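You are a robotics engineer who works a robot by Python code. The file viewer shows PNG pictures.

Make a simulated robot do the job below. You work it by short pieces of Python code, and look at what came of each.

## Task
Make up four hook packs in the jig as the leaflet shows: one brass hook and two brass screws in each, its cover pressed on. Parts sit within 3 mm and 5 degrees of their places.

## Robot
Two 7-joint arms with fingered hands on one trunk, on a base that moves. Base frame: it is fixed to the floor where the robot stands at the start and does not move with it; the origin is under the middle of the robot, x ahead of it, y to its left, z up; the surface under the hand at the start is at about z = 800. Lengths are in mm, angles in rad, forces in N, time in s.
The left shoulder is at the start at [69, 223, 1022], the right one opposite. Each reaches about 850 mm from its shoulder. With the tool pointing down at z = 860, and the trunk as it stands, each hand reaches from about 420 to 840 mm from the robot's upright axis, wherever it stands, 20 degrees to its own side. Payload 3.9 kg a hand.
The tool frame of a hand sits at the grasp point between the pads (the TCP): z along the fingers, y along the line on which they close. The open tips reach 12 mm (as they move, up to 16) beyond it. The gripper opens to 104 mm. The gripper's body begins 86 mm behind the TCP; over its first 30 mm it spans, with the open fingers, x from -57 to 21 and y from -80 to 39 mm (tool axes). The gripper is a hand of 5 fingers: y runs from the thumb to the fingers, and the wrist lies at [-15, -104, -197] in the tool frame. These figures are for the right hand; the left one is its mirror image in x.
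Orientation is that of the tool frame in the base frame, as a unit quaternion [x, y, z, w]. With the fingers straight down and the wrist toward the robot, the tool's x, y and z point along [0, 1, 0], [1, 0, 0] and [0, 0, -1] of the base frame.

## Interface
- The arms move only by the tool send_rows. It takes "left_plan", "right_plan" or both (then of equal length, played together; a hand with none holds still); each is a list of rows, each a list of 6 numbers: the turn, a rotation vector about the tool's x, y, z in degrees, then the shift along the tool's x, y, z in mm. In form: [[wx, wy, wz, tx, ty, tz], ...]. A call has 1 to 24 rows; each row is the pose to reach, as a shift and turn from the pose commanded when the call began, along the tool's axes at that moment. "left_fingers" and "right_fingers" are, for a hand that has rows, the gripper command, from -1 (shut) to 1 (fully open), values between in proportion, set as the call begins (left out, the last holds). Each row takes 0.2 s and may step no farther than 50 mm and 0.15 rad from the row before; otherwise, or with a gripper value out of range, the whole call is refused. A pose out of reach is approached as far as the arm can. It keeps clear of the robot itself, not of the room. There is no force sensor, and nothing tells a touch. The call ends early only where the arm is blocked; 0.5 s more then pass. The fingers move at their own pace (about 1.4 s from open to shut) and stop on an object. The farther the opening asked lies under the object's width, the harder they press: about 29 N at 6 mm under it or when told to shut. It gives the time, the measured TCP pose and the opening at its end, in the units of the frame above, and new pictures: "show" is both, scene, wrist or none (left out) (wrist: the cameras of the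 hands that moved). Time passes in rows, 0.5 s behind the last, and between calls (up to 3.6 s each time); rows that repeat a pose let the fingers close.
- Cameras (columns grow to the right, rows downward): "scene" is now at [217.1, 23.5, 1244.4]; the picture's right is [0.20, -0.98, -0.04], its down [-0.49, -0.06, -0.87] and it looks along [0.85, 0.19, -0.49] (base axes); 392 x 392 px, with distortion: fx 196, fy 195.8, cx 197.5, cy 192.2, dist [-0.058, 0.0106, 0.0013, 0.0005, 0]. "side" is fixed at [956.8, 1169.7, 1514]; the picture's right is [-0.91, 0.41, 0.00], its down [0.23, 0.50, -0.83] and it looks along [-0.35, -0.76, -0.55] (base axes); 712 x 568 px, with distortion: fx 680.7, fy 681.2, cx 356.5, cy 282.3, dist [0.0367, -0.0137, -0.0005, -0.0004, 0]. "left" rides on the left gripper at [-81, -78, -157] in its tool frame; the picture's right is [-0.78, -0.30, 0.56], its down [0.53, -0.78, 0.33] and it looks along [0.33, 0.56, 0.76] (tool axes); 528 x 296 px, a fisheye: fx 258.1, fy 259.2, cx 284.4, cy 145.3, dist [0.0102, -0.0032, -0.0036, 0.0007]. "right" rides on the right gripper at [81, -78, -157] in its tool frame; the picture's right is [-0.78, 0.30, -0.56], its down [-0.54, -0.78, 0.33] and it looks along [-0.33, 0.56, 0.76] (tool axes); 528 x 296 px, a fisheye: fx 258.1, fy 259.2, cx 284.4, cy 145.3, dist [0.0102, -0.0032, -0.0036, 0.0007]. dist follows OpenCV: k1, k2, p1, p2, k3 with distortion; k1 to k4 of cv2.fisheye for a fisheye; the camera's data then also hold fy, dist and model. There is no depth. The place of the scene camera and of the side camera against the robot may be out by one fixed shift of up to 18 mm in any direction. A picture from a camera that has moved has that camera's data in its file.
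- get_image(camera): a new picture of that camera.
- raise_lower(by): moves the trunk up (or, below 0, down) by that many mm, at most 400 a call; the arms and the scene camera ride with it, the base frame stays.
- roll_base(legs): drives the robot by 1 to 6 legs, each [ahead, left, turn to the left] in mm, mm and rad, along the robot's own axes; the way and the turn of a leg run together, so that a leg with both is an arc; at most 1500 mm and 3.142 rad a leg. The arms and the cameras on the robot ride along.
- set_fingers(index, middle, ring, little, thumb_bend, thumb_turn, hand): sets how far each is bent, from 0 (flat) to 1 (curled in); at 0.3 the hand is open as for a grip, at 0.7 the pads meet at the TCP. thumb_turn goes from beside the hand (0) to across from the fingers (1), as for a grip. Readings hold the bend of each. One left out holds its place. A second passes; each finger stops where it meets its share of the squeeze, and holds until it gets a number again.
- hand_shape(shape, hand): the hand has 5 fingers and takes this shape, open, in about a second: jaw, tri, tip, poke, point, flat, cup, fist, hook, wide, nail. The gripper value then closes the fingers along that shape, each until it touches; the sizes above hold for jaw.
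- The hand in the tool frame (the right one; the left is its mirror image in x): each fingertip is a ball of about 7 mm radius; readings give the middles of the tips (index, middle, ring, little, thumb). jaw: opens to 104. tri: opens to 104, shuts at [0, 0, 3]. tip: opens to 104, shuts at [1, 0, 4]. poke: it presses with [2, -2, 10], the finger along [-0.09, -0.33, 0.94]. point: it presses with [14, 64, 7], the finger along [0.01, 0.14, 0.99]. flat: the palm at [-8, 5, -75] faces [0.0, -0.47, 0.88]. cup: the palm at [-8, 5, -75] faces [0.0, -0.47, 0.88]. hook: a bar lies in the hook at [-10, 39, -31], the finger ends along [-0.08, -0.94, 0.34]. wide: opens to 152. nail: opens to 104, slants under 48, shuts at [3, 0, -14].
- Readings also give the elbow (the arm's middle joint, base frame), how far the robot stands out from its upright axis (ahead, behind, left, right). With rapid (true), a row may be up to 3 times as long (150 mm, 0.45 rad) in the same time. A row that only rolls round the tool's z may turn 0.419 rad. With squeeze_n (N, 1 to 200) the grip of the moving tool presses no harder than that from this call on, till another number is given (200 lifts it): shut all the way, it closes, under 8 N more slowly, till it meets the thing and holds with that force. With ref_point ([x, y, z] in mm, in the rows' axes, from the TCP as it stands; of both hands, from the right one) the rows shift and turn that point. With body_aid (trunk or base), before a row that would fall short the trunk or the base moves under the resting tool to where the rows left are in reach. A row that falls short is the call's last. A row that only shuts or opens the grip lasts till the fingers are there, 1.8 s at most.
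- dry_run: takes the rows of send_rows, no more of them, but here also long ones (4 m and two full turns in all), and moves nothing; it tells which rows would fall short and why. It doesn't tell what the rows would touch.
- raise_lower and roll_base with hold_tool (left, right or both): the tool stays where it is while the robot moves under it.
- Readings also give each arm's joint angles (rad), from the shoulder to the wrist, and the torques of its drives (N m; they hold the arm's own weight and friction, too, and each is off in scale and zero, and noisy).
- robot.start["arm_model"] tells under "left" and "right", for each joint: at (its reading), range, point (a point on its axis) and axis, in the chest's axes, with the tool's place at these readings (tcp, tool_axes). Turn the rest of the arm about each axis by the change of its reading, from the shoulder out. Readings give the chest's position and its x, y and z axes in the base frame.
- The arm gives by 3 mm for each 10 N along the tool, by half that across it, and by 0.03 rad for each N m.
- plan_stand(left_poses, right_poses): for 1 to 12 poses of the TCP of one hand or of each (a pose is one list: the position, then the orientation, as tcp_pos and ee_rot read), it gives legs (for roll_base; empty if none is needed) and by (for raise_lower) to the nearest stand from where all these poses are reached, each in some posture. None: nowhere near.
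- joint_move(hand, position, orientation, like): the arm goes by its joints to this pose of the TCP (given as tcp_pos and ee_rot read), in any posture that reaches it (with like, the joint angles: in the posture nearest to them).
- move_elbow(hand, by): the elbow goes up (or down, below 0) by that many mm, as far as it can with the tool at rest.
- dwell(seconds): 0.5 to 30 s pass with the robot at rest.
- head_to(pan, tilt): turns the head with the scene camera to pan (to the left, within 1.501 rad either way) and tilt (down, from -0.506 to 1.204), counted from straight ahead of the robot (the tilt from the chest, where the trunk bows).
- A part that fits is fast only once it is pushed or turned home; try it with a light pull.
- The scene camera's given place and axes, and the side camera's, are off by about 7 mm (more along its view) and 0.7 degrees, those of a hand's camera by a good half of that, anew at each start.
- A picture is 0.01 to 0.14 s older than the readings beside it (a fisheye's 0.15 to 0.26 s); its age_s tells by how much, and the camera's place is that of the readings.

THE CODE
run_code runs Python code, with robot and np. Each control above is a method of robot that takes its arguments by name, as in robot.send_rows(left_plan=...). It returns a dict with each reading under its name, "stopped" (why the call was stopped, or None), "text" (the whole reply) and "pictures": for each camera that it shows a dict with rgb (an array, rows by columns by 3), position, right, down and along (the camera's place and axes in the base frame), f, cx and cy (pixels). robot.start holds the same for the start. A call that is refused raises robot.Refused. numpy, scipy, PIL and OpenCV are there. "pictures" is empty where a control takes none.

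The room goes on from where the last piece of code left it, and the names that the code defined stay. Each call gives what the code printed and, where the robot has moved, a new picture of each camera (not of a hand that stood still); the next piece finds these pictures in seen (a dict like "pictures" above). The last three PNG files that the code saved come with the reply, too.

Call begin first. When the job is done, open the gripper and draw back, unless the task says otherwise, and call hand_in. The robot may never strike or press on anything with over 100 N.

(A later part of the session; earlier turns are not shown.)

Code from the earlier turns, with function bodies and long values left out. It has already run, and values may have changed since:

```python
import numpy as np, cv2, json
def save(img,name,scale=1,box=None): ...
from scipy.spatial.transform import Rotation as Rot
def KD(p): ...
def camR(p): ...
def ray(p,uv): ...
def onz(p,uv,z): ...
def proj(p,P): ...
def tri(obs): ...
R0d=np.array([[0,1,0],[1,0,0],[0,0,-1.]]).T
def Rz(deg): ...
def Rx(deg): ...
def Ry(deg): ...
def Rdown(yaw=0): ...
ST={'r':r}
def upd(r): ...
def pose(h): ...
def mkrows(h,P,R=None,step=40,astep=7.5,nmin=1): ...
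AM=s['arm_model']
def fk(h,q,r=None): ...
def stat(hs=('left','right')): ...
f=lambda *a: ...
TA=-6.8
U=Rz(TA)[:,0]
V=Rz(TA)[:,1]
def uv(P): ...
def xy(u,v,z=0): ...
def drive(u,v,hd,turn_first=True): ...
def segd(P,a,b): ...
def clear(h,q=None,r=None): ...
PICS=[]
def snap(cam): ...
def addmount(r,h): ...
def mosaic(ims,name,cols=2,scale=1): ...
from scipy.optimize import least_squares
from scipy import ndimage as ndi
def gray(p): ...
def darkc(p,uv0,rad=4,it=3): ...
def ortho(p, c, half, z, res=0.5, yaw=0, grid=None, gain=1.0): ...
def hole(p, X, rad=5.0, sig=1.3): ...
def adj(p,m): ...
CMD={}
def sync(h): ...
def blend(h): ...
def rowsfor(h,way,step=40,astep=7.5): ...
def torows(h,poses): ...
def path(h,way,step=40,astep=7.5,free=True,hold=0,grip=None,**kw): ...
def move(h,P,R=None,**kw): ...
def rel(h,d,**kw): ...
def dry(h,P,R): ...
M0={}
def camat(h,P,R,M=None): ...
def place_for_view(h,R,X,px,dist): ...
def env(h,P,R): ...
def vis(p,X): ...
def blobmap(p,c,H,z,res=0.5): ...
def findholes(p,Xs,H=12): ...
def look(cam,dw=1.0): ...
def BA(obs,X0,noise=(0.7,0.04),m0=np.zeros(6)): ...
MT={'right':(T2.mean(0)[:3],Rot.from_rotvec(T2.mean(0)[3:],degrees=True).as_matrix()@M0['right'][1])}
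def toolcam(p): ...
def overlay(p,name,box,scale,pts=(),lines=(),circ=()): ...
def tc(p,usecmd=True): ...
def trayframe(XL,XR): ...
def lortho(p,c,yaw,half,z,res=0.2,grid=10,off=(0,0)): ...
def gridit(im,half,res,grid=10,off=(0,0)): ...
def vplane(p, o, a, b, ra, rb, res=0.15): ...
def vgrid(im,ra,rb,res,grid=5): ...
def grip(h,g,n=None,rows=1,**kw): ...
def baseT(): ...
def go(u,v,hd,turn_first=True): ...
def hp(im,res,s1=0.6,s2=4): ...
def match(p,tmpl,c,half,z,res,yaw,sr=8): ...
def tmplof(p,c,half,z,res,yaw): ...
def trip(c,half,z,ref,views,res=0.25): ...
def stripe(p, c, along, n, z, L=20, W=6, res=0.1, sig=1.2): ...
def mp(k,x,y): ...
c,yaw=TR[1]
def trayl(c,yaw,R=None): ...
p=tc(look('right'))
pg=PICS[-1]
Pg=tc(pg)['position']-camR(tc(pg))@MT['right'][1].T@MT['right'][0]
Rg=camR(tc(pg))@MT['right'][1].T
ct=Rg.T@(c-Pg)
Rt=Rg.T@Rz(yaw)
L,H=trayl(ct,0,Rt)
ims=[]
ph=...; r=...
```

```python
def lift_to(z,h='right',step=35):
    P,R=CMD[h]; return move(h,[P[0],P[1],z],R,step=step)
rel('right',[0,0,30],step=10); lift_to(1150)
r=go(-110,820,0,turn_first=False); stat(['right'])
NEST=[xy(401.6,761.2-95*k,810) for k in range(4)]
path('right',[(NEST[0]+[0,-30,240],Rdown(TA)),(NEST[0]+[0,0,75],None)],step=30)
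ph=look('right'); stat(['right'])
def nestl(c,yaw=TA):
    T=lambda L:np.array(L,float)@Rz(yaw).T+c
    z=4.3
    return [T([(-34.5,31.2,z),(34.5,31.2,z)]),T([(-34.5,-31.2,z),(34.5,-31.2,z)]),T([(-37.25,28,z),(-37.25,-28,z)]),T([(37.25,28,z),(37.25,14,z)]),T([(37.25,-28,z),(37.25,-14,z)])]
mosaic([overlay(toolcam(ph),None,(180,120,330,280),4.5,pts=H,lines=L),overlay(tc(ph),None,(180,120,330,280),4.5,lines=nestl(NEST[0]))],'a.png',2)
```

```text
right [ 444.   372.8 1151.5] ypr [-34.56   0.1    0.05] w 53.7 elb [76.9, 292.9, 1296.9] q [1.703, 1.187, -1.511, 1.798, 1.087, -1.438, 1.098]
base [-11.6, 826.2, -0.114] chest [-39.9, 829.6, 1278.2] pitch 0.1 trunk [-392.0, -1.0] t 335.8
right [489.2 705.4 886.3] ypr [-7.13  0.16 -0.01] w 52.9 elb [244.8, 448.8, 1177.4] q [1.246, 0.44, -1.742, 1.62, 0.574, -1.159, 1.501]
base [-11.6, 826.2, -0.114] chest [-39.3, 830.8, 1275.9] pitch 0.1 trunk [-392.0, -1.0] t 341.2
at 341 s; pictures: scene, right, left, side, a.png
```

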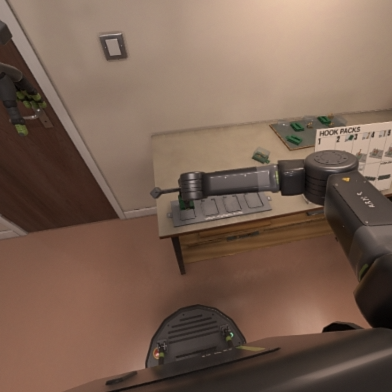

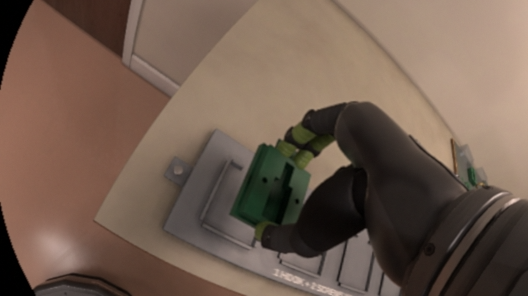

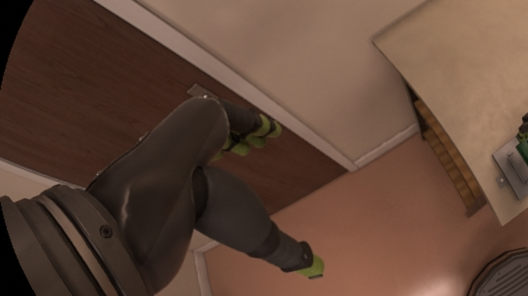

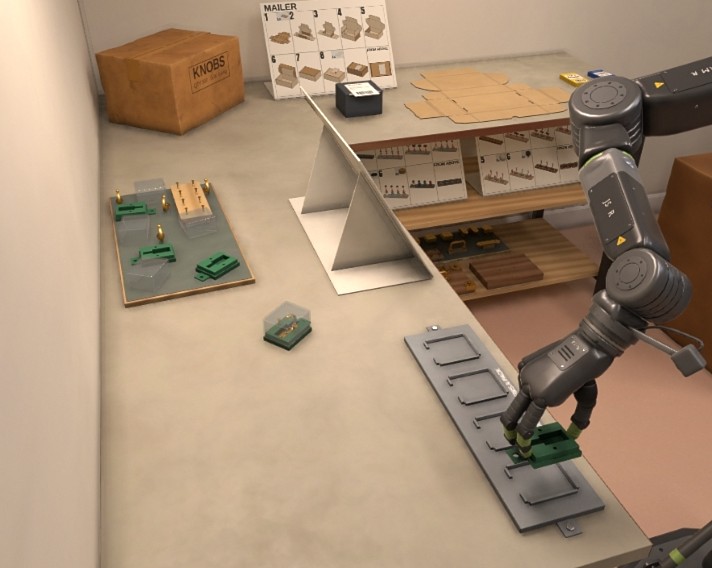

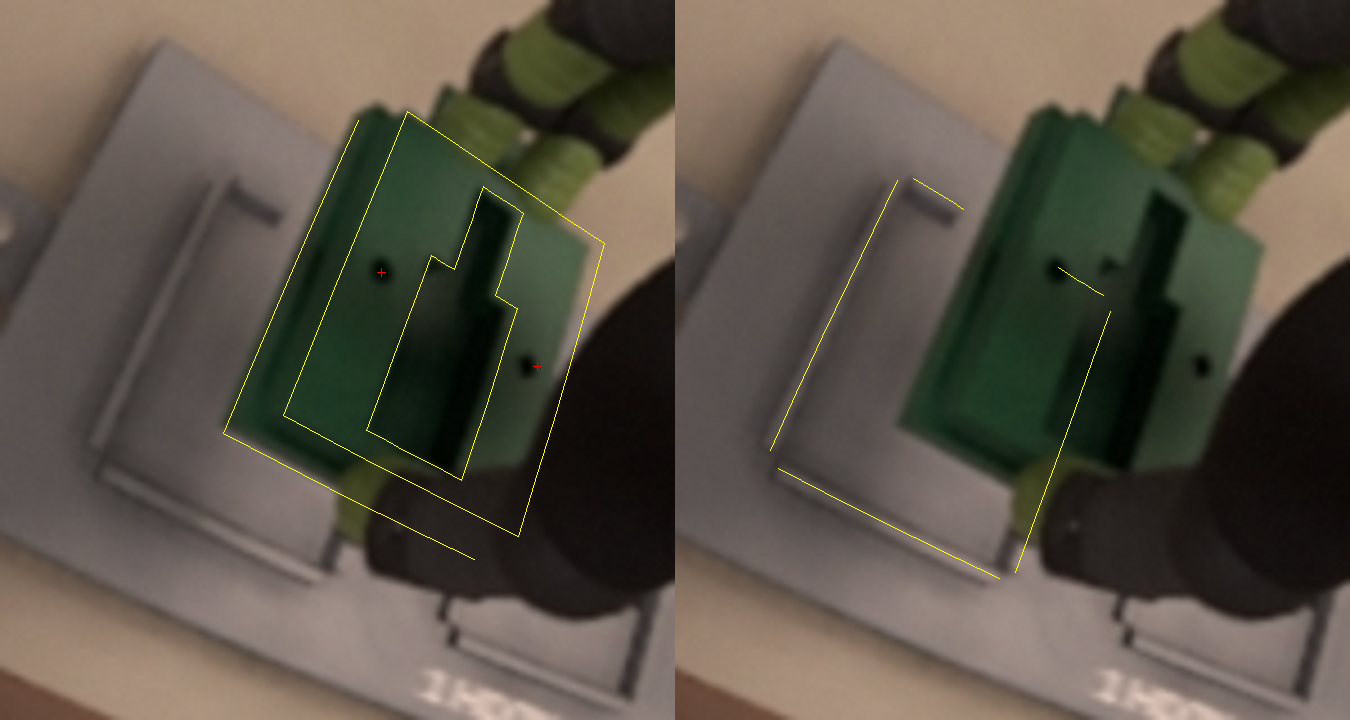

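```python
def edgefit(views,segs,c0,R0,pts=(),prior=(3,3,3,10,10,10),iters=6,sr=(3,3,2,1.5,1.5,1.2),verbose=True,chan=None):
    # views: list of (cam, [seg idx]) ; segs: list of (A,B,polarity) in the object frame ; pts: list of (cam, Xobj, uv)
    x=np.zeros(6)
    def T(x,X): return np.array(X,float)@(Rot.from_rotvec(x[3:],degrees=True).as_matrix()@R0).T+c0+x[:3]
    G=[]
    for p,idx in views:
        im=p['rgb'].astype(np.float32); im=np.log(im+12); G.append(np.dstack([ndi.gaussian_filter(im[:,:,k],0.5) for k in range(3)]))
    for it in range(iters):
        cons=[]
        for (p,idx),g in zip(views,G):
            for k in idx:
                A,B=np.array(segs[k][0],float),np.array(segs[k][1],float); n=max(1,int(np.linalg.norm(B-A)/9))
                for j in range(n):
                    S=np.linspace(A+(B-A)*j/n,A+(B-A)*(j+1)/n,10); q=proj(p,T(x,S)); d=q[-1]-q[0]; d/=np.linalg.norm(d); nn=np.array([-d[1],d[0]])
                    w=sr[min(it,len(sr)-1)]; o=np.arange(-w-1,w+1.01,0.1); Q=(q[:,None]+o[None,:,None]*nn).astype(np.float32)
                    pr=cv2.remap(g,Q[...,0],Q[...,1],cv2.INTER_CUBIC).mean(0); gr=np.linalg.norm(ndi.gaussian_filter1d(pr,4,axis=0,order=1),axis=1)*10
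                    gr[:10]=0; gr[-10:]=0; i=gr.argmax()
                    if i<=10 or i>=len(o)-11 or gr[i]<0.02: continue
                    cons.append((p,S.mean(0),proj(p,T(x,S.mean(0)))[0]+o[i]*nn,nn,min(1,gr[i]/0.12)))
        def f(x):
            e=[wt*(proj(p,T(x,X))[0]-q)@nn/0.3 for p,X,q,nn,wt in cons]
            for p,X,q in pts: e+=list((proj(p,T(x,X))[0]-q)/0.15)
            return np.r_[e,x/np.array(prior)]
        so=least_squares(f,x,loss='soft_l1'); x=so.x
    if verbose: print('edgefit n',len(cons),'rms',round(float(np.sqrt((so.fun[:-6]**2).mean())),2),'dx',x,'sd',np.sqrt(np.diag(np.linalg.inv(so.jac.T@so.jac))))
    return c0+x[:3],Rot.from_rotvec(x[3:],degrees=True).as_matrix()@R0
TSEG=[((30.5,22,0),(30.5,14,0)),((30.5,-16,0),(30.5,-23,0)),((28,-24.3,0),(10,-24.3,0)),((24,-4.8,0),(10,-4.8,0)),((6,-9.9,0),(-22,-9.9,0)),((26,3.5,0),(26,-3.5,0)),((24,4.8,0),(12,4.8,0)),((4,9.9,0),(-24,9.9,0)),((30,27,-16),(-30,27,-16)),((-33.3,25,-16),(-33.3,10,-16)),((28,24.3,0),(-28,24.3,0)),((-30.5,22,0),(-30.5,10,0))]
def holes_in(p,c,R,rad=3.5):
    out=[]
    for X in ((0,17.5,0),(0,-17.5,0)):
        d=darkc(p,proj(p,np.array(X)@R.T+c)[0],rad)
        if d is not None and d[1]>2: out.append((p,X,d[0]))
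    return out
pt=toolcam(ph)
c1,R1=edgefit([(pt,[0,1,2,3,4,5,6,7,8,9])],TSEG,ct,Rt,pts=holes_in(pt,ct,Rt))
print(c1,Rot.from_matrix(R1@R0d).as_rotvec(degrees=True))
L1,H1=trayl(c1,0,R1); overlay(pt,'a.png',(210,120,330,260),6,pts=H1,lines=L1);
```

```text
edgefit n 20 rms 1.21 dx [-0.92  1.69  3.98  1.17  4.09  0.5 ] sd [0.27 0.32 0.66 0.72 0.54 0.31]
[-1.35  1.79  4.41] [1.23 4.09 0.21]
at 341 s; pictures: a.png
```

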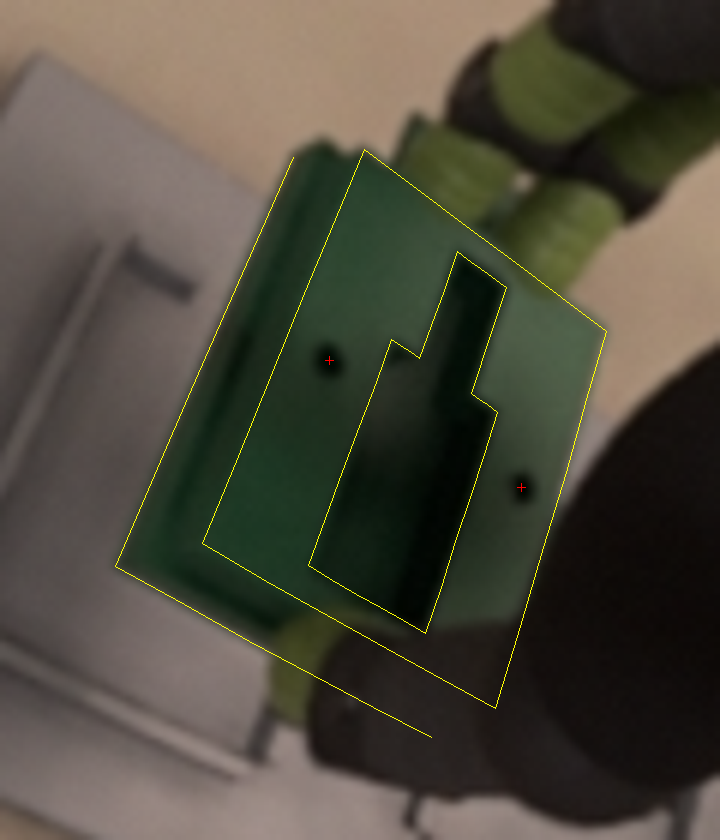

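```python
ptg=toolcam(pg)
c2,R2=edgefit([(ptg,[0,1,2,3,4,5,6,7,8,9])],TSEG,ct,Rt,pts=holes_in(ptg,ct,Rt))
print(c2,Rot.from_matrix(R2@R0d).as_rotvec(degrees=True))
print(ST['r']['right_fingertips'])
p=tc(ph)
for name,cc,al,n in [('L',NEST[0]+31.2*V,U,V),('N',NEST[0]-37.25*U+10*V,V,U)]:
    print(name,stripe(p,cc,al,n,814.3,L=12,W=4)[:2])
```

```text
edgefit n 20 rms 0.89 dx [-0.8   0.5   1.76  0.11 -0.27 -0.31] sd [0.25 0.29 0.57 0.74 0.61 0.31]
[-1.24  0.59  2.19] [ 0.18 -0.27 -0.59]
[[8.8, 36.1, 4.0], [-8.5, 34.7, 4.9], [-24.7, -4.8, -66.7], [-37.0, -4.7, -71.5], [0.6, -34.8, 3.0]]
L (np.float64(0.2999999999999634), np.float32(0.092532635))
N (np.float64(-0.5000000000000338), np.float32(0.08235645))
at 341 s; pictures: none, as the robot has not moved
```

```python
cin=np.array([-0.55,1.1,2.65]); Rin=Rot.from_rotvec([1.0,4.2,0.5],degrees=True).as_matrix()@R0d.T
def toolfor(cw,Rw,cin,Rin):
    R=Rw@Rin.T; return np.array(cw)-R@cin,R
P,R=toolfor(NEST[0]+[0,0,16],Rz(TA),cin,Rin)
move('right',P+[0,0,10],R,step=20)
p1_=look('right',0.6); print(ST['r']['right_gripper_width'])
p=tc(p1_); pt=toolcam(p1_)
c1,R1=edgefit([(pt,[0,1,2,3,4,5,6,7,8,9])],TSEG,cin,Rin,pts=holes_in(pt,cin,Rin))
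L1,H1=trayl(NEST[0]+[0,0,26],TA)
overlay(p,'a.png',(200,120,330,260),6,pts=H1,lines=L1+nestl(NEST[0]));
save(snap('side')['rgb'],'b.png',7,(480,420,610,530))
```

```text
53.0
edgefit n 20 rms 1.22 dx [ 0.13 -0.24 -0.08  0.    0.41 -0.55] sd [0.39 0.44 0.87 0.85 0.55 0.37]
at 343 s; pictures: scene, right, side, a.png, b.png
```

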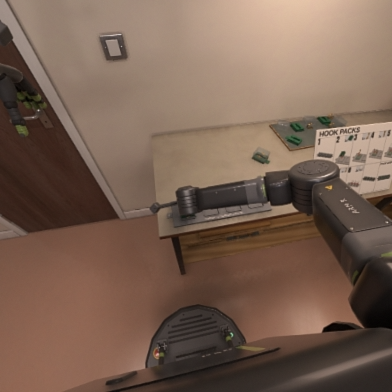

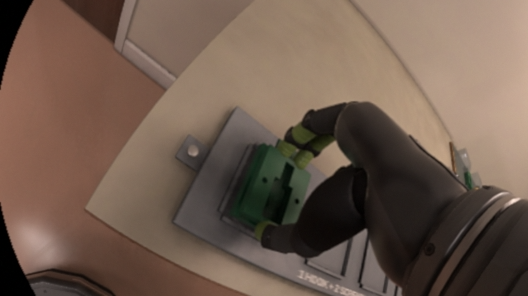

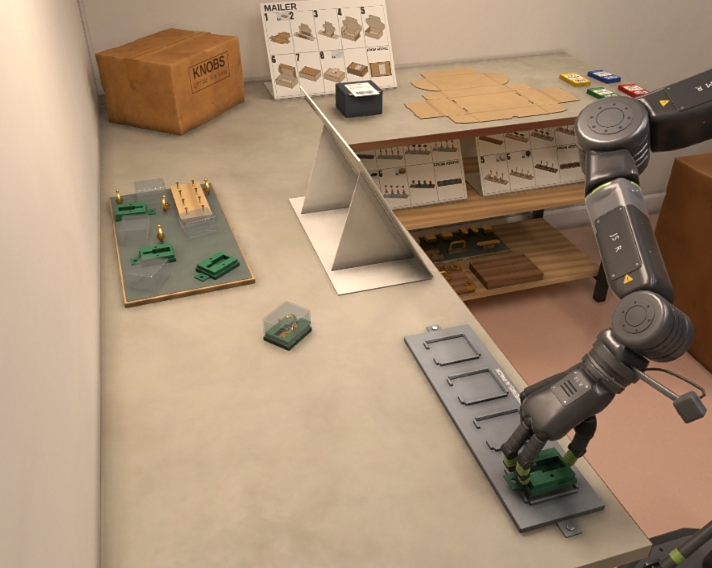

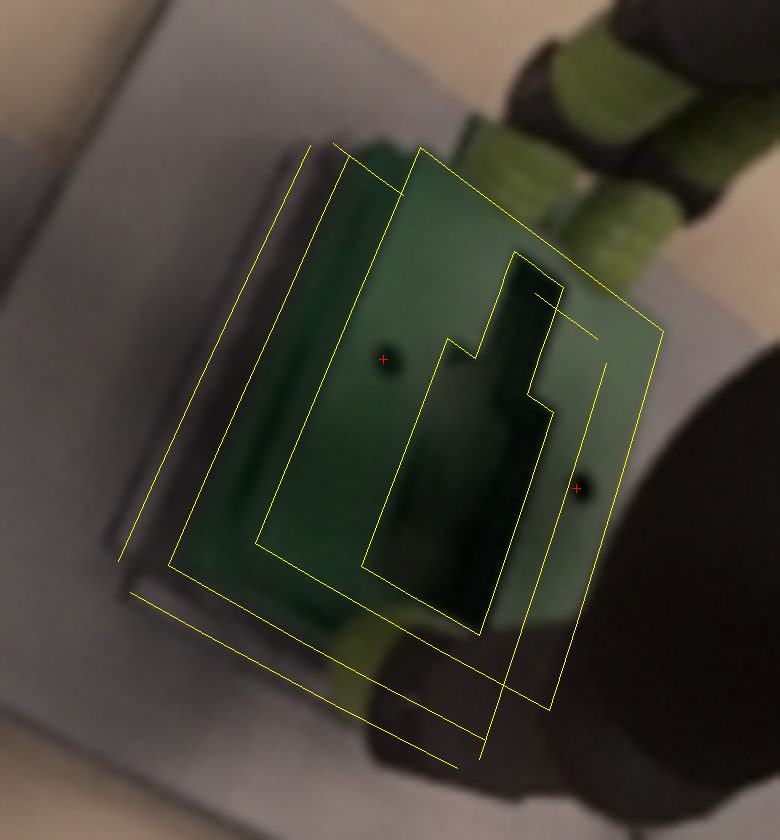

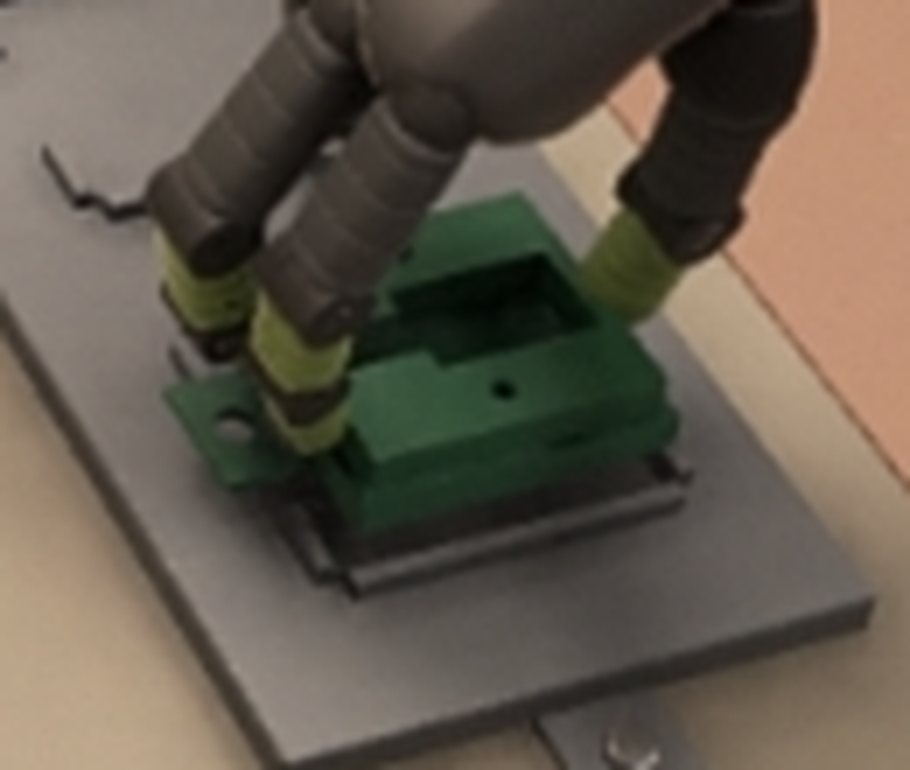

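```python
r=rel('right',[0,0,-11],step=3); stat(['right']); print(CMD['right'][0])
r=grip('right',0.5)
rel('right',[0,0,40],step=15)
TV=[]
for P,R in [(NEST[0]+[20,-60,70],Rdown(TA)),(NEST[0]+[0,-130,80],Rdown(TA)),(NEST[0]+[60,-60,80],Rdown(30))]:
    move('right',P,R); TV.append(look('right')['id'])
def holes_multi(ids,c,yaw):
    Xs=trayl(np.array(c,float),yaw)[1]; ob=[[],[]]
    for i in ids:
        p=tc(PICS[i])
        for j,q in findholes(p,Xs,H=6): ob[j].append((p,q))
    out=[]
    for o in ob:
        X,e=tri(o); out.append(X); print('hole',X,uv(X),len(o),np.abs(e).max())
    return np.array(out)
Hs=holes_multi(TV,NEST[0]+[0,0,16],TA); print(trayframe(*Hs),NEST[0])
save(snap('side')['rgb'],'b.png',7,(480,420,610,530))
save(gridit(np.clip(ortho(tc(PICS[TV[0]]),NEST[0],(60,45),814,0.15,TA)*1.5,0,255),(60,45),0.15,10),'a.png')
```

```text
right [486.9 709.2 828.4] ypr [-6.2  -1.13 -4.4 ] w 53.3 elb [244.1, 478.4, 1147.6] q [1.159, 0.353, -1.81, 1.482, 0.456, -1.127, 1.534]
base [-11.6, 826.2, -0.114] chest [-39.4, 830.4, 1277.3] pitch 0.1 trunk [-392.0, -1.0] t 344.0
[488.01 709.12 827.91]
hole [491.   725.92 823.31] [401.59 778.95] 3 0.8
hole [486.54 690.72 823.95] [401.33 743.47] 3 0.7
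(array([488.77, 708.32, 823.63]), np.float64(-7.22404597852632)) [488.9  708.29 810.  ]
at 354 s; pictures: scene, right, side, b.png, a.png
```

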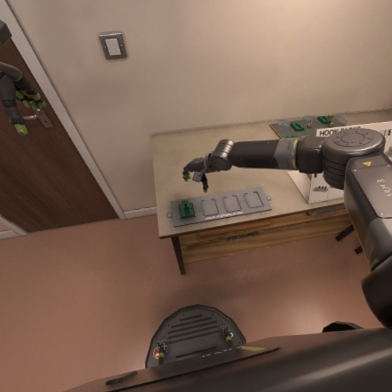

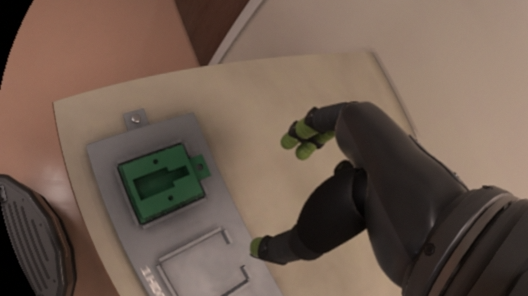

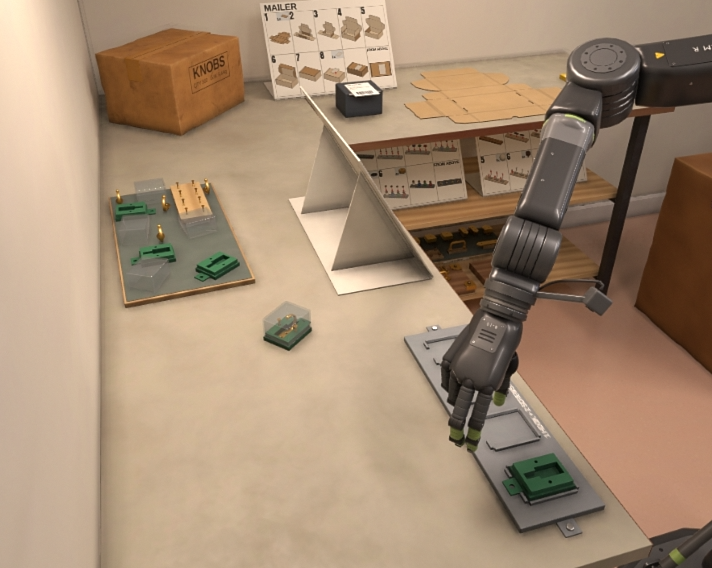

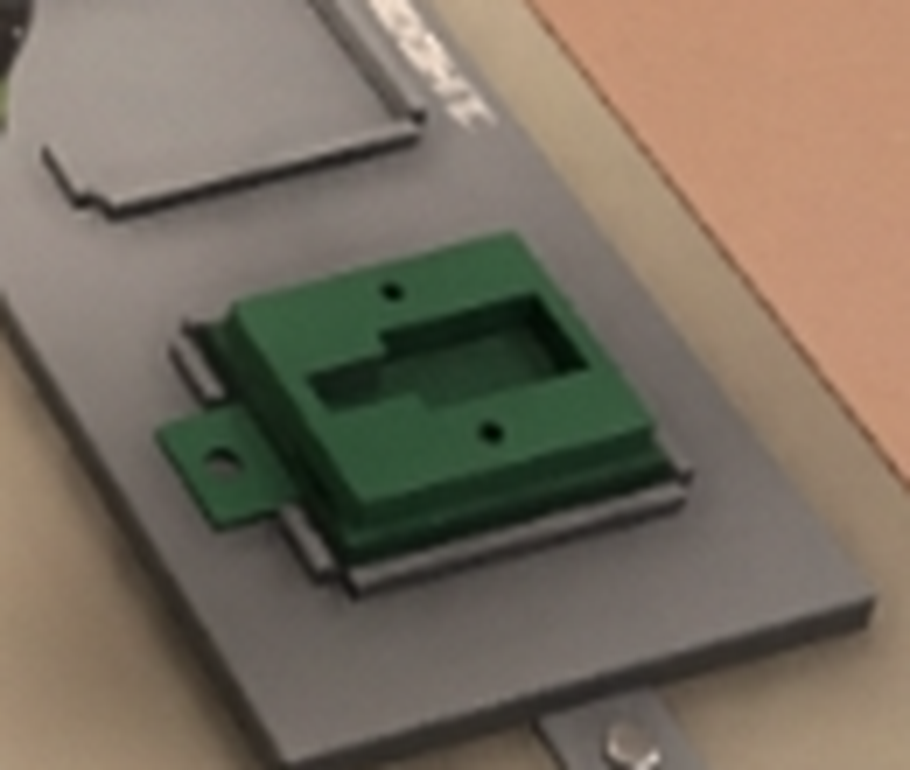

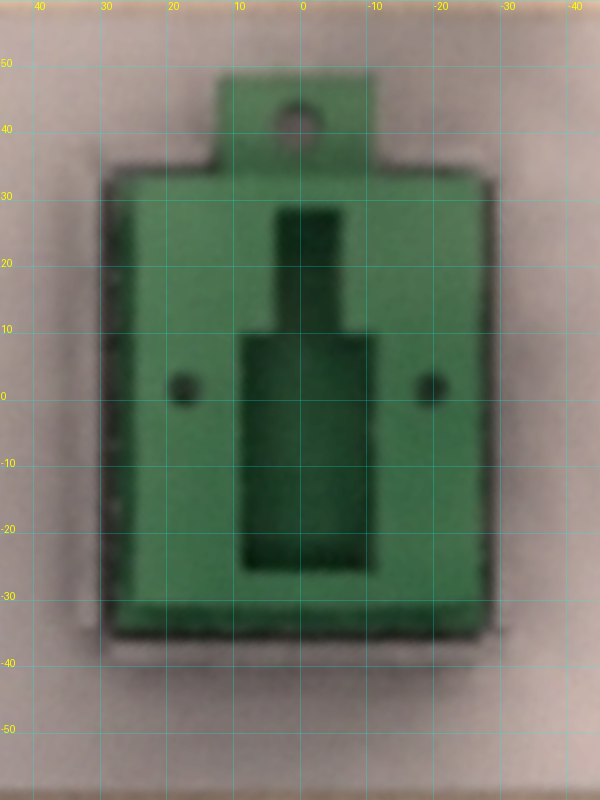

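```python
NEST=[xy(401.6,761.2-95*k,808) for k in range(4)]
def ik(h,P,R,q0=None,r=None,w=0.02):
    r=r or ST['r']; q0=np.array(q0 if q0 is not None else r[h+'_joint angles'],float); rg=np.array(AM[h]['range'])
    def f(q):
        pts,Rq=fk(h,q,r); return np.r_[(pts[7]-P)/100,Rot.from_matrix(Rq@R.T).as_rotvec()*2,w*(q-q0)]
    so=least_squares(f,np.clip(q0,rg[:,0]+0.11,rg[:,1]-0.11),bounds=(rg[:,0]+0.1,rg[:,1]-0.1),max_nfev=40)
    return so.x,np.linalg.norm(so.fun[:6])
def handpts(h,P,R,kind='open'):
    sg=1 if h=='right' else -1
    if kind=='fist': pts=[(10,20,-30,20),(-40,20,-35,20),(0,-25,-30,20)]
    else: pts=[(0,20,3,12),(0,-20,3,12),(0,45,-35,18),(-40,35,-45,20),(0,-35,-40,20)]
    pts=np.array(pts+[(-15,15,-90,42),(-15,-45,-130,45),(-15,-75,-165,45),(-15,-104,-197,58),(85,-83,-172,28),(40,-90,-180,15)],float); pts[:,0]*=sg
    return pts[:,:3]@R.T+P,pts[:,3]
MT['left']=(M0['left'][0]*np.array([1,1,1.]),M0['left'][1])
def rot_a_to_b(a,b):
    v=np.cross(a,b); return Rot.from_rotvec(v/np.linalg.norm(v)*np.arccos(np.clip(a@b,-1,1))).as_matrix()
def obs_pose(X,az,el,dist,px,roll):
    d=-(np.cos(np.radians(el))*(np.cos(np.radians(az))*U+np.sin(np.radians(az))*V)+np.array([0,0,np.sin(np.radians(el))]))
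    dt=ray(camat('left',np.zeros(3),np.eye(3),MT),px)[0]
    R=Rot.from_rotvec(d*roll,degrees=True).as_matrix()@rot_a_to_b(dt,d)
    return X-d*dist-R@MT['left'][0],R
lift_to(1000); r=go(-50,820,0)
X=NEST[0]+[0,0,22]; Wr,rr=handpts('right',X+[0,0,15],Rdown(TA)); Wr2,_=handpts('right',X+[0,0,80],Rdown(TA)); Wr=np.r_[Wr,Wr2]; rr=np.r_[rr,rr]
res=[]
for px in [(440,80),(450,150),(440,220),(380,240),(400,60)]:
    for roll in range(0,360,15):
        P,R=obs_pose(X,70,25,140,px,roll); W,rw=handpts('left',P,R,'fist')
        dz=(W[:,2]-rw).min()-808; dd=(np.linalg.norm(W[:,None]-Wr[None],axis=2)-rw[:,None]-rr[None]).min()
        if dz<20 or dd<15: continue
        q,e=ik('left',P,R); print(px,roll,'dz %.0f dd %.0f e %.2f'%(dz,dd,e),q,'TCP',uv(P),round(P[2]),'wrist',uv(W[6]),round(W[6][2]))
```

```text
(440, 80) 60 dz 34 dd 20 e 0.00 [ 0.44  0.01 -0.37  1.14  1.33 -1.91  2.11] TCP [292.01 762.34] 899 wrist [401.95 945.77] 963
(450, 150) 300 dz 22 dd 15 e 0.55 [ 0.92 -0.21  0.08  0.13  1.33 -1.29 -2.13] TCP [499.78 699.15] 849 wrist [547.29 911.95] 898
at 357 s; pictures: scene, right, left, side
```

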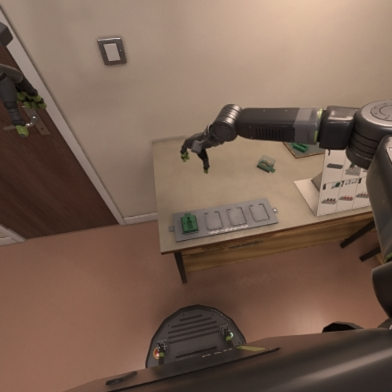

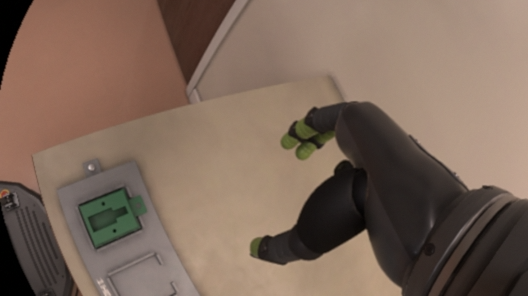

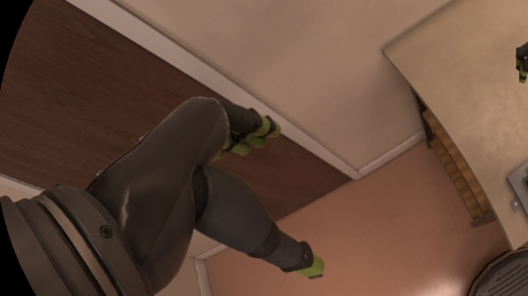

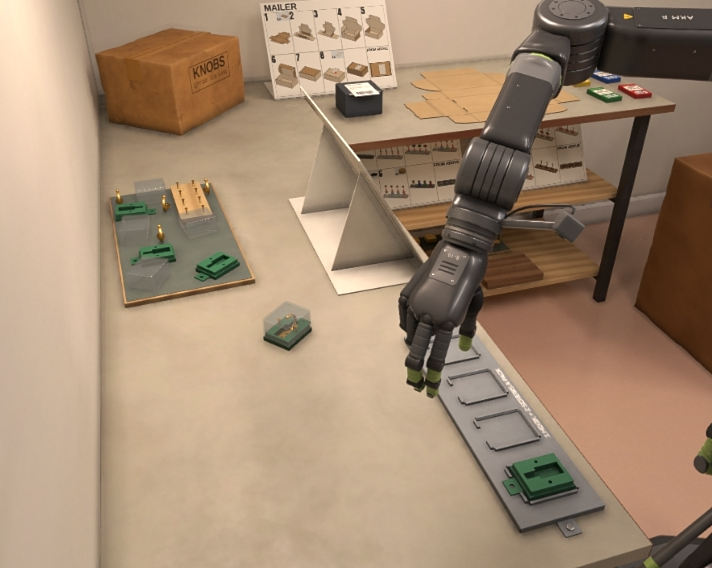

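```python
res=[]
for az,el,dist in [(75,25,150),(75,30,165),(90,25,150)]:
  for px in [(480,60),(490,150),(480,240),(420,250),(400,45),(280,40),(150,45),(80,100)]:
    for roll in range(0,360,10):
        P,R=obs_pose(X,az,el,dist,px,roll); W,rw=handpts('left',P,R,'fist')
        dz=(W[:,2]-rw).min()-808; dd=(np.linalg.norm(W[:,None]-Wr[None],axis=2)-rw[:,None]-rr[None]).min()
        if dz<25 or dd<30: continue
        sh=fk('left',ST['r']['left_joint angles'])[0][1]
        q,e=ik('left',P,R); print(az,el,dist,px,roll,'dz %.0f dd %.0f e %.2f reach %.0f'%(dz,dd,e,np.linalg.norm(W[6]-sh)),q,'TCP',uv(P).round(),round(P[2]),'wrist',uv(W[6]).round(),round(W[6][2]))
```

```text
75 25 150 (480, 60) 60 dz 40 dd 38 e 0.00 reach 548 [ 0.47  0.14 -0.52  1.16  1.55 -1.91  2.06] TCP [273. 790.] 911 wrist [401. 966.] 962
75 25 150 (480, 60) 280 dz 42 dd 31 e 0.22 reach 663 [ 0.95 -0.16  0.02  0.13  1.46 -1.14 -2.39] TCP [550. 738.] 867 wrist [519. 948.] 936
75 25 150 (490, 150) 300 dz 35 dd 34 e 0.41 reach 691 [ 0.92 -0.17  0.19  0.13  1.41 -1.26 -2.19] TCP [529. 724.] 872 wrist [530. 945.] 901
75 30 165 (480, 60) 60 dz 41 dd 37 e 0.00 reach 535 [ 0.47  0.19 -0.56  1.25  1.49 -1.91  2.03] TCP [270. 805.] 905 wrist [398. 971.] 981
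75 30 165 (480, 60) 260 dz 26 dd 54 e 0.19 reach 657 [ 0.97 -0.15  0.06  0.13  1.29 -1.03 -2.15] TCP [559. 764.] 844 wrist [521. 958.] 948
75 30 165 (480, 60) 270 dz 47 dd 38 e 0.15 reach 652 [ 0.98 -0.16  0.07  0.13  1.33 -1.11 -2.31] TCP [555. 751.] 867 wrist [520. 952.] 958
75 30 165 (490, 150) 290 dz 39 dd 45 e 0.33 reach 679 [ 0.94 -0.15  0.03  0.14  1.5  -1.18 -2.08] TCP [537. 739.] 866 wrist [530. 956.] 919
75 30 165 (490, 150) 300 dz 57 dd 31 e 0.31 reach 677 [ 0.96 -0.16  0.15  0.13  1.38 -1.28 -2.21] TCP [528. 730.] 886 wrist [532. 948.] 931
90 25 150 (480, 60) 80 dz 26 dd 37 e 0.00 reach 508 [ 0.21 -0.06 -0.19  1.4   1.17 -1.91  2.06] TCP [263. 762.] 898 wrist [344. 962.] 957
90 25 150 (480, 60) 290 dz 34 dd 42 e 0.00 reach 618 [ 0.71 -0.15  0.1   0.54  1.38 -1.03 -2.14] TCP [552. 781.] 858 wrist [467. 973.] 932
90 25 150 (490, 150) 310 dz 30 dd 41 e 0.11 reach 647 [ 0.92 -0.05 -1.33  0.14 -0.01  1.08  0.87] TCP [537. 762.] 863 wrist [476. 975.] 896
90 25 150 (490, 150) 320 dz 42 dd 31 e 0.09 reach 643 [ 0.94 -0.06 -1.35  0.14 -0.01  1.17  0.74] TCP [530. 753.] 884 wrist [480. 969.] 908
at 357 s; pictures: none, as the robot has not moved
```

```python
def trunk(zc):
    by=zc-ST['r']['chest position'][2]
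    if abs(by)<8: return
    by=min(by,ST['r']['trunk travel left (down, up)'][1]-2)
    r=upd(robot.raise_lower(by=float(by)))
    for h in CMD: sync(h)
    return r
move('right',xy(450,520,1170),Rdown(TA))
r=trunk(1100); stat()
upd(robot.hand_shape(shape='fist',hand='left'))
PO,RO=obs_pose(X,75,27,150,(480,150),297); W,rw=handpts('left',PO,RO,'fist')
print(uv(PO),PO[2],(W[:,2]-rw).min()-808,(np.linalg.norm(W[:,None]-Wr[None],axis=2)-rw[:,None]-rr[None]).min())
for q0 in (None,[0.9,0.3,-1.0,0.9,-1.0,1.2,0.9],[0.9,0.3,-1,0.9,2,-1.2,-2.2]):
    for dz in (0,130):
        q,e=ik('left',PO+[0,0,dz],RO,q0); print(q,e,fk('left',q)[0][3])
print(dry('left',PO+[0,0,130],RO))
```

```text
left [ 629.4 1024.2 1072.8] ypr [-6.57 -0.15  0.17] w 103.7 elb [404.7, 1170.9, 1019.3] q [1.344, 0.555, -0.379, 1.693, 0.747, -2.019, 0.431]
right [506.8 464.3 993.7] ypr [-6.65  0.08 -0.09] w 77.5 elb [179.9, 289.9, 1074.3] q [1.466, 1.131, -0.979, 1.998, 1.18, -1.517, 0.77]
base [47.4, 820.8, -0.114] chest [50.9, 819.9, 1099.9] pitch 6.4 trunk [-217.0, 174.0] t 362.1
[525.75 722.77] 861.3420670755394 32.83730060092398 33.798516350144894
[ 0.89 -0.19 -0.01  0.92  1.38 -1.41 -1.45] 0.0009243345618207033 [345.16 946.84 881.58]
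[ 1.02 -0.19 -0.06  1.13  1.37 -1.42 -1.1 ] 0.0006814018682574193 [370.34 945.58 913.12]
[ 1.08  0.18 -0.93  0.92 -0.8   0.98  1.56] 0.00023586771104086834 [ 391.47 1047.86  921.38]
[ 1.27  0.27 -0.98  1.13 -0.81  0.88  1.87] 0.0004331923948563756 [ 418.1  1073.17  978.47]
[ 1.05  0.16 -0.86  0.92  2.26 -1.01 -1.56] 0.0002110303033516467 [ 387.57 1042.77  915.09]
[ 1.24  0.24 -0.9   1.13  2.25 -0.92 -1.24] 0.00040524832082429663 [ 414.95 1066.73  968.96]
every row is in reach
left fingertips at the last pose, as now bent (base frame): [[606.0, 701.0, 1020.0], [621.0, 702.0, 1020.0], [637.0, 705.0, 1019.0], [650.0, 707.0, 1022.0], [588.0, 659.0, 1018.0]]
at 364 s; pictures: scene, right, left, side
```

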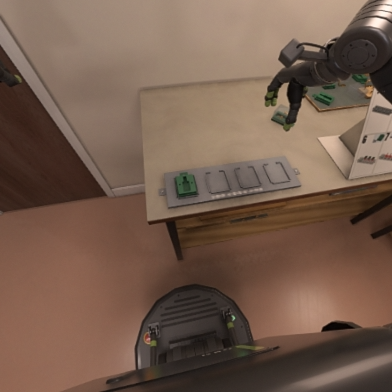

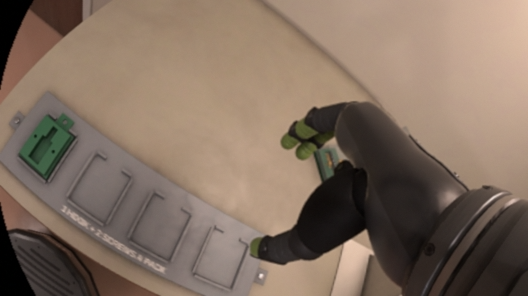

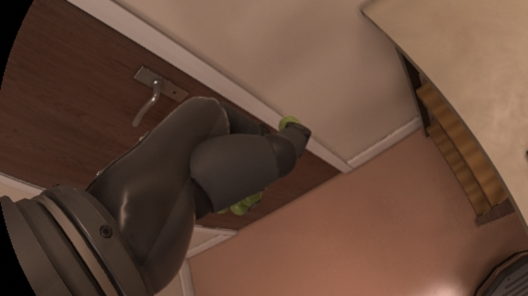

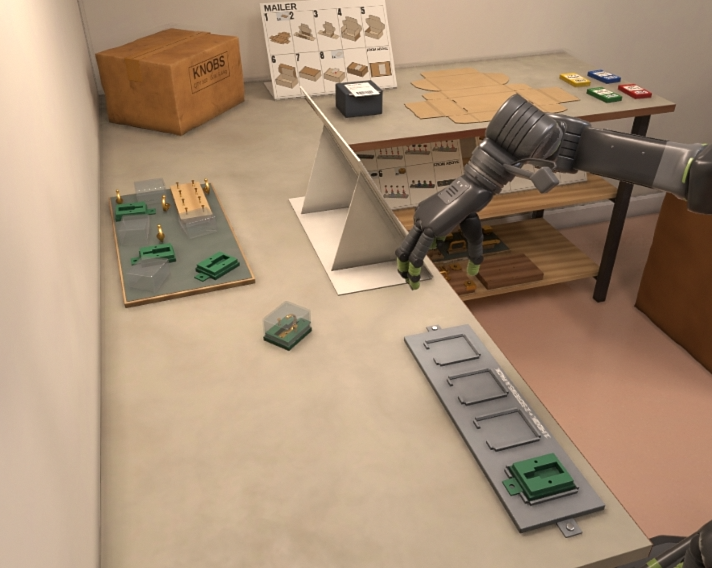

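```python
r=move('left',PO+[0,100,160],RO); stat(['left']); print(r['left_fingertips'])
r=move('left',PO+[0,0,60],RO); stat(['left'])
p=look('left'); overlay(p,'a.png',(264,0,528,296),3.5,pts=Hs,lines=trayl(NEST[0]+[0,0,16],TA)[0]);
```

```text
left [ 608.9  755.8 1020.4] ypr [-95.6  -50.81   1.9 ] w 0.0 elb [388.5, 1063.4, 919.9] q [1.037, 0.192, -0.286, 1.286, 1.785, -1.34, -0.997]
base [47.3, 820.8, -0.114] chest [51.0, 819.8, 1100.6] pitch 6.4 trunk [-217.0, 174.0] t 367.9
[[-5.9, -5.3, -58.0], [9.4, -6.8, -57.5], [23.6, -8.9, -61.9], [37.3, -9.9, -67.0], [-19.9, 18.2, -20.0]]
left [609.2 655.  920.3] ypr [-95.83 -50.75   2.13] w 0.0 elb [373.8, 1003.6, 898.2] q [0.976, 0.023, -0.424, 1.061, 1.758, -1.185, -1.267]
base [47.3, 820.8, -0.114] chest [51.0, 819.4, 1100.5] pitch 6.4 trunk [-217.0, 174.0] t 369.4
at 370 s; pictures: scene, left, side, a.png
```

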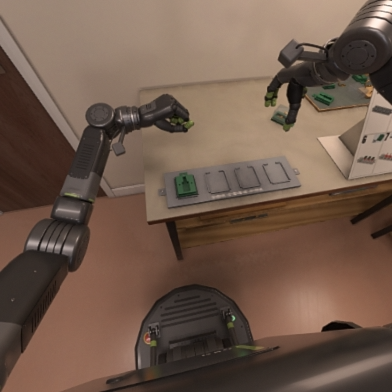

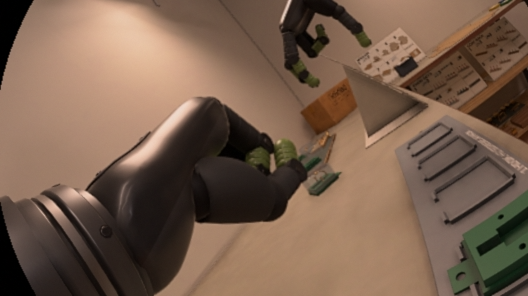

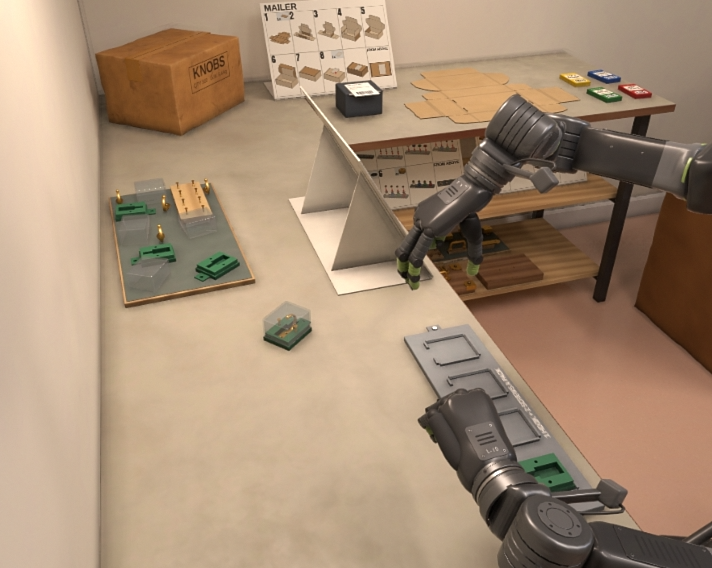

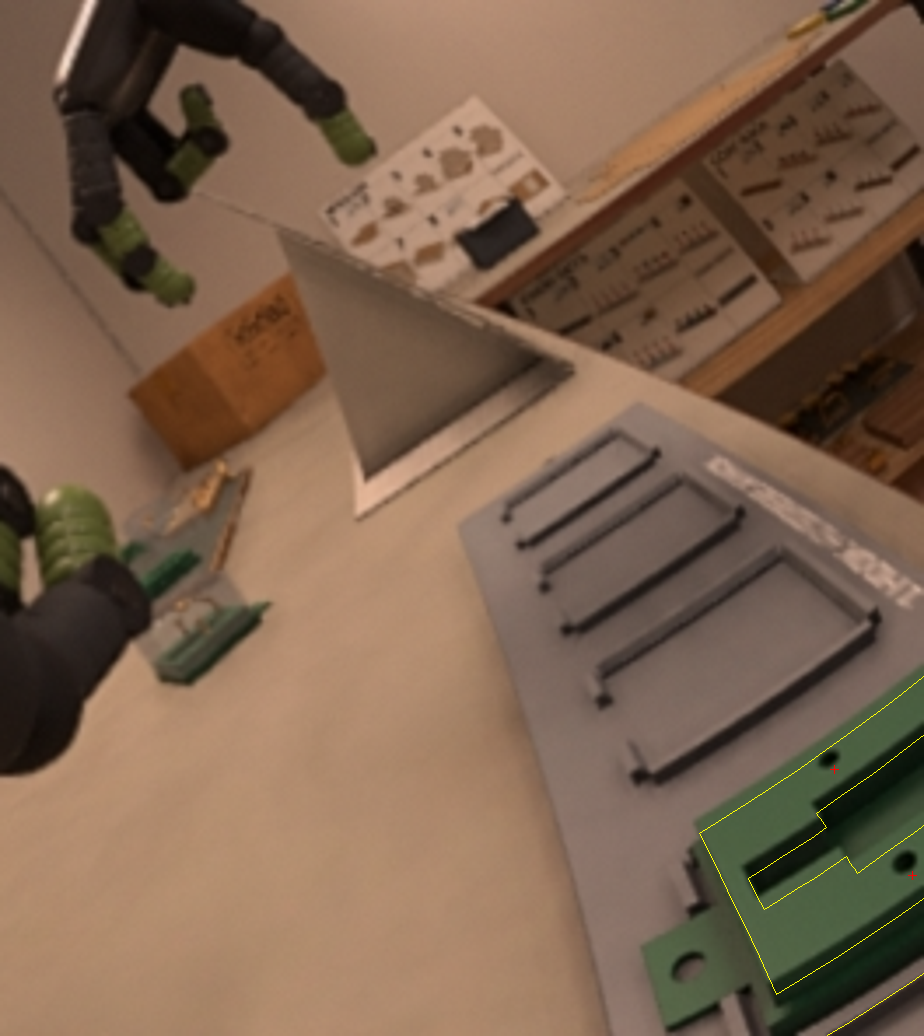

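```python
rng=np.random.default_rng(1); LC=[]; qs=np.array(ST['r']['left_joint angles'])
cands=[]
while len(cands)<16:
    az=rng.uniform(65,140); el=rng.uniform(32,65); px=(rng.uniform(370,480),rng.uniform(50,240)); dist=rng.uniform(170,260)
    P,R=obs_pose(X-[0,0,6],az,el,dist,px,rng.uniform(0,360))
    if np.degrees(np.linalg.norm(Rot.from_matrix(R@RO.T).as_rotvec()))>65: continue
    W,rw=handpts('left',P,R,'fist')
    if (W[:,2]-rw).min()<865 or uv(P)[1]<660: continue
    q,e=ik('left',P,R,qs)
    if e>0.02 or q[3]<0.6 or abs(q[5])>1.8: continue
    cands.append((az,P,R))
cands.sort(key=lambda a:a[0])
for az,P,R in cands:
    # go by way of a higher midpoint
    Pm=(P+CMD['left'][0])/2+[0,0,25]; Rm=Rot.from_matrix([R,CMD['left'][1]]).mean().as_matrix()
    if not dry('left',P,R).startswith('every'): print('skip'); continue
    r=path('left',[(Pm,Rm),(P,R)],hold=1); LC.append(look('left')['id'])
    if r['left_elbow'][2]<880: print('elbow',r['left_elbow'])
LPARK=(PO+V*200+[0,0,200],RO)
move('left',*LPARK); stat(['left'])
RC=list(TV)
for P,R in [(NEST[0]+[20,-60,70],Rdown(TA)),(NEST[0]+[0,-150,60],Rdown(TA)@Ry(15)),(NEST[0]+[10,-40,90],Rdown(TA)@Ry(-25)),(NEST[0]+[-40,-60,80],Rdown(-35)@Rx(-10)),(NEST[0]+[80,-70,80],Rdown(20)@Rx(15))]:
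    if not RC[3:]: move('right',P+[0,0,80],R)
    move('right',P,R); RC.append(look('right')['id'])
Hs=holes_multi(RC,NEST[0]+[0,0,16],TA); print(trayframe(*Hs),np.linalg.norm(Hs[0]-Hs[1]))
move('right',xy(450,560,1000),Rdown(TA))
ims=[]
for i in LC:
    p=PICS[i]; q=proj(p,Hs.mean(0))[0].astype(int); x0=int(np.clip(q[0]-45,0,438)); y0=int(np.clip(q[1]-45,0,206))
    ims.append(overlay(p,None,(x0,y0,x0+90,y0+90),2.6,pts=Hs))
mosaic(ims,'a.png',6)
```

```text
left [ 631.6  854.8 1059.7] ypr [-96.62 -51.15   2.41] w 0.0 elb [397.2, 1134.6, 968.2] q [1.175, 0.435, -0.382, 1.161, 2.08, -1.414, -1.061]
base [47.3, 820.8, -0.114] chest [49.7, 818.4, 1100.8] pitch 6.4 trunk [-217.0, 174.0] t 414.2
hole [489.99 725.46 826.26] [400.65 778.37] 8 1.2
hole [485.79 690.75 826.38] [400.59 743.41] 8 0.9
(array([487.89, 708.1 , 826.32]), np.float64(-6.898928148867455)) 34.964248100622825
at 431 s; pictures: scene, right, left, side, a.png
```

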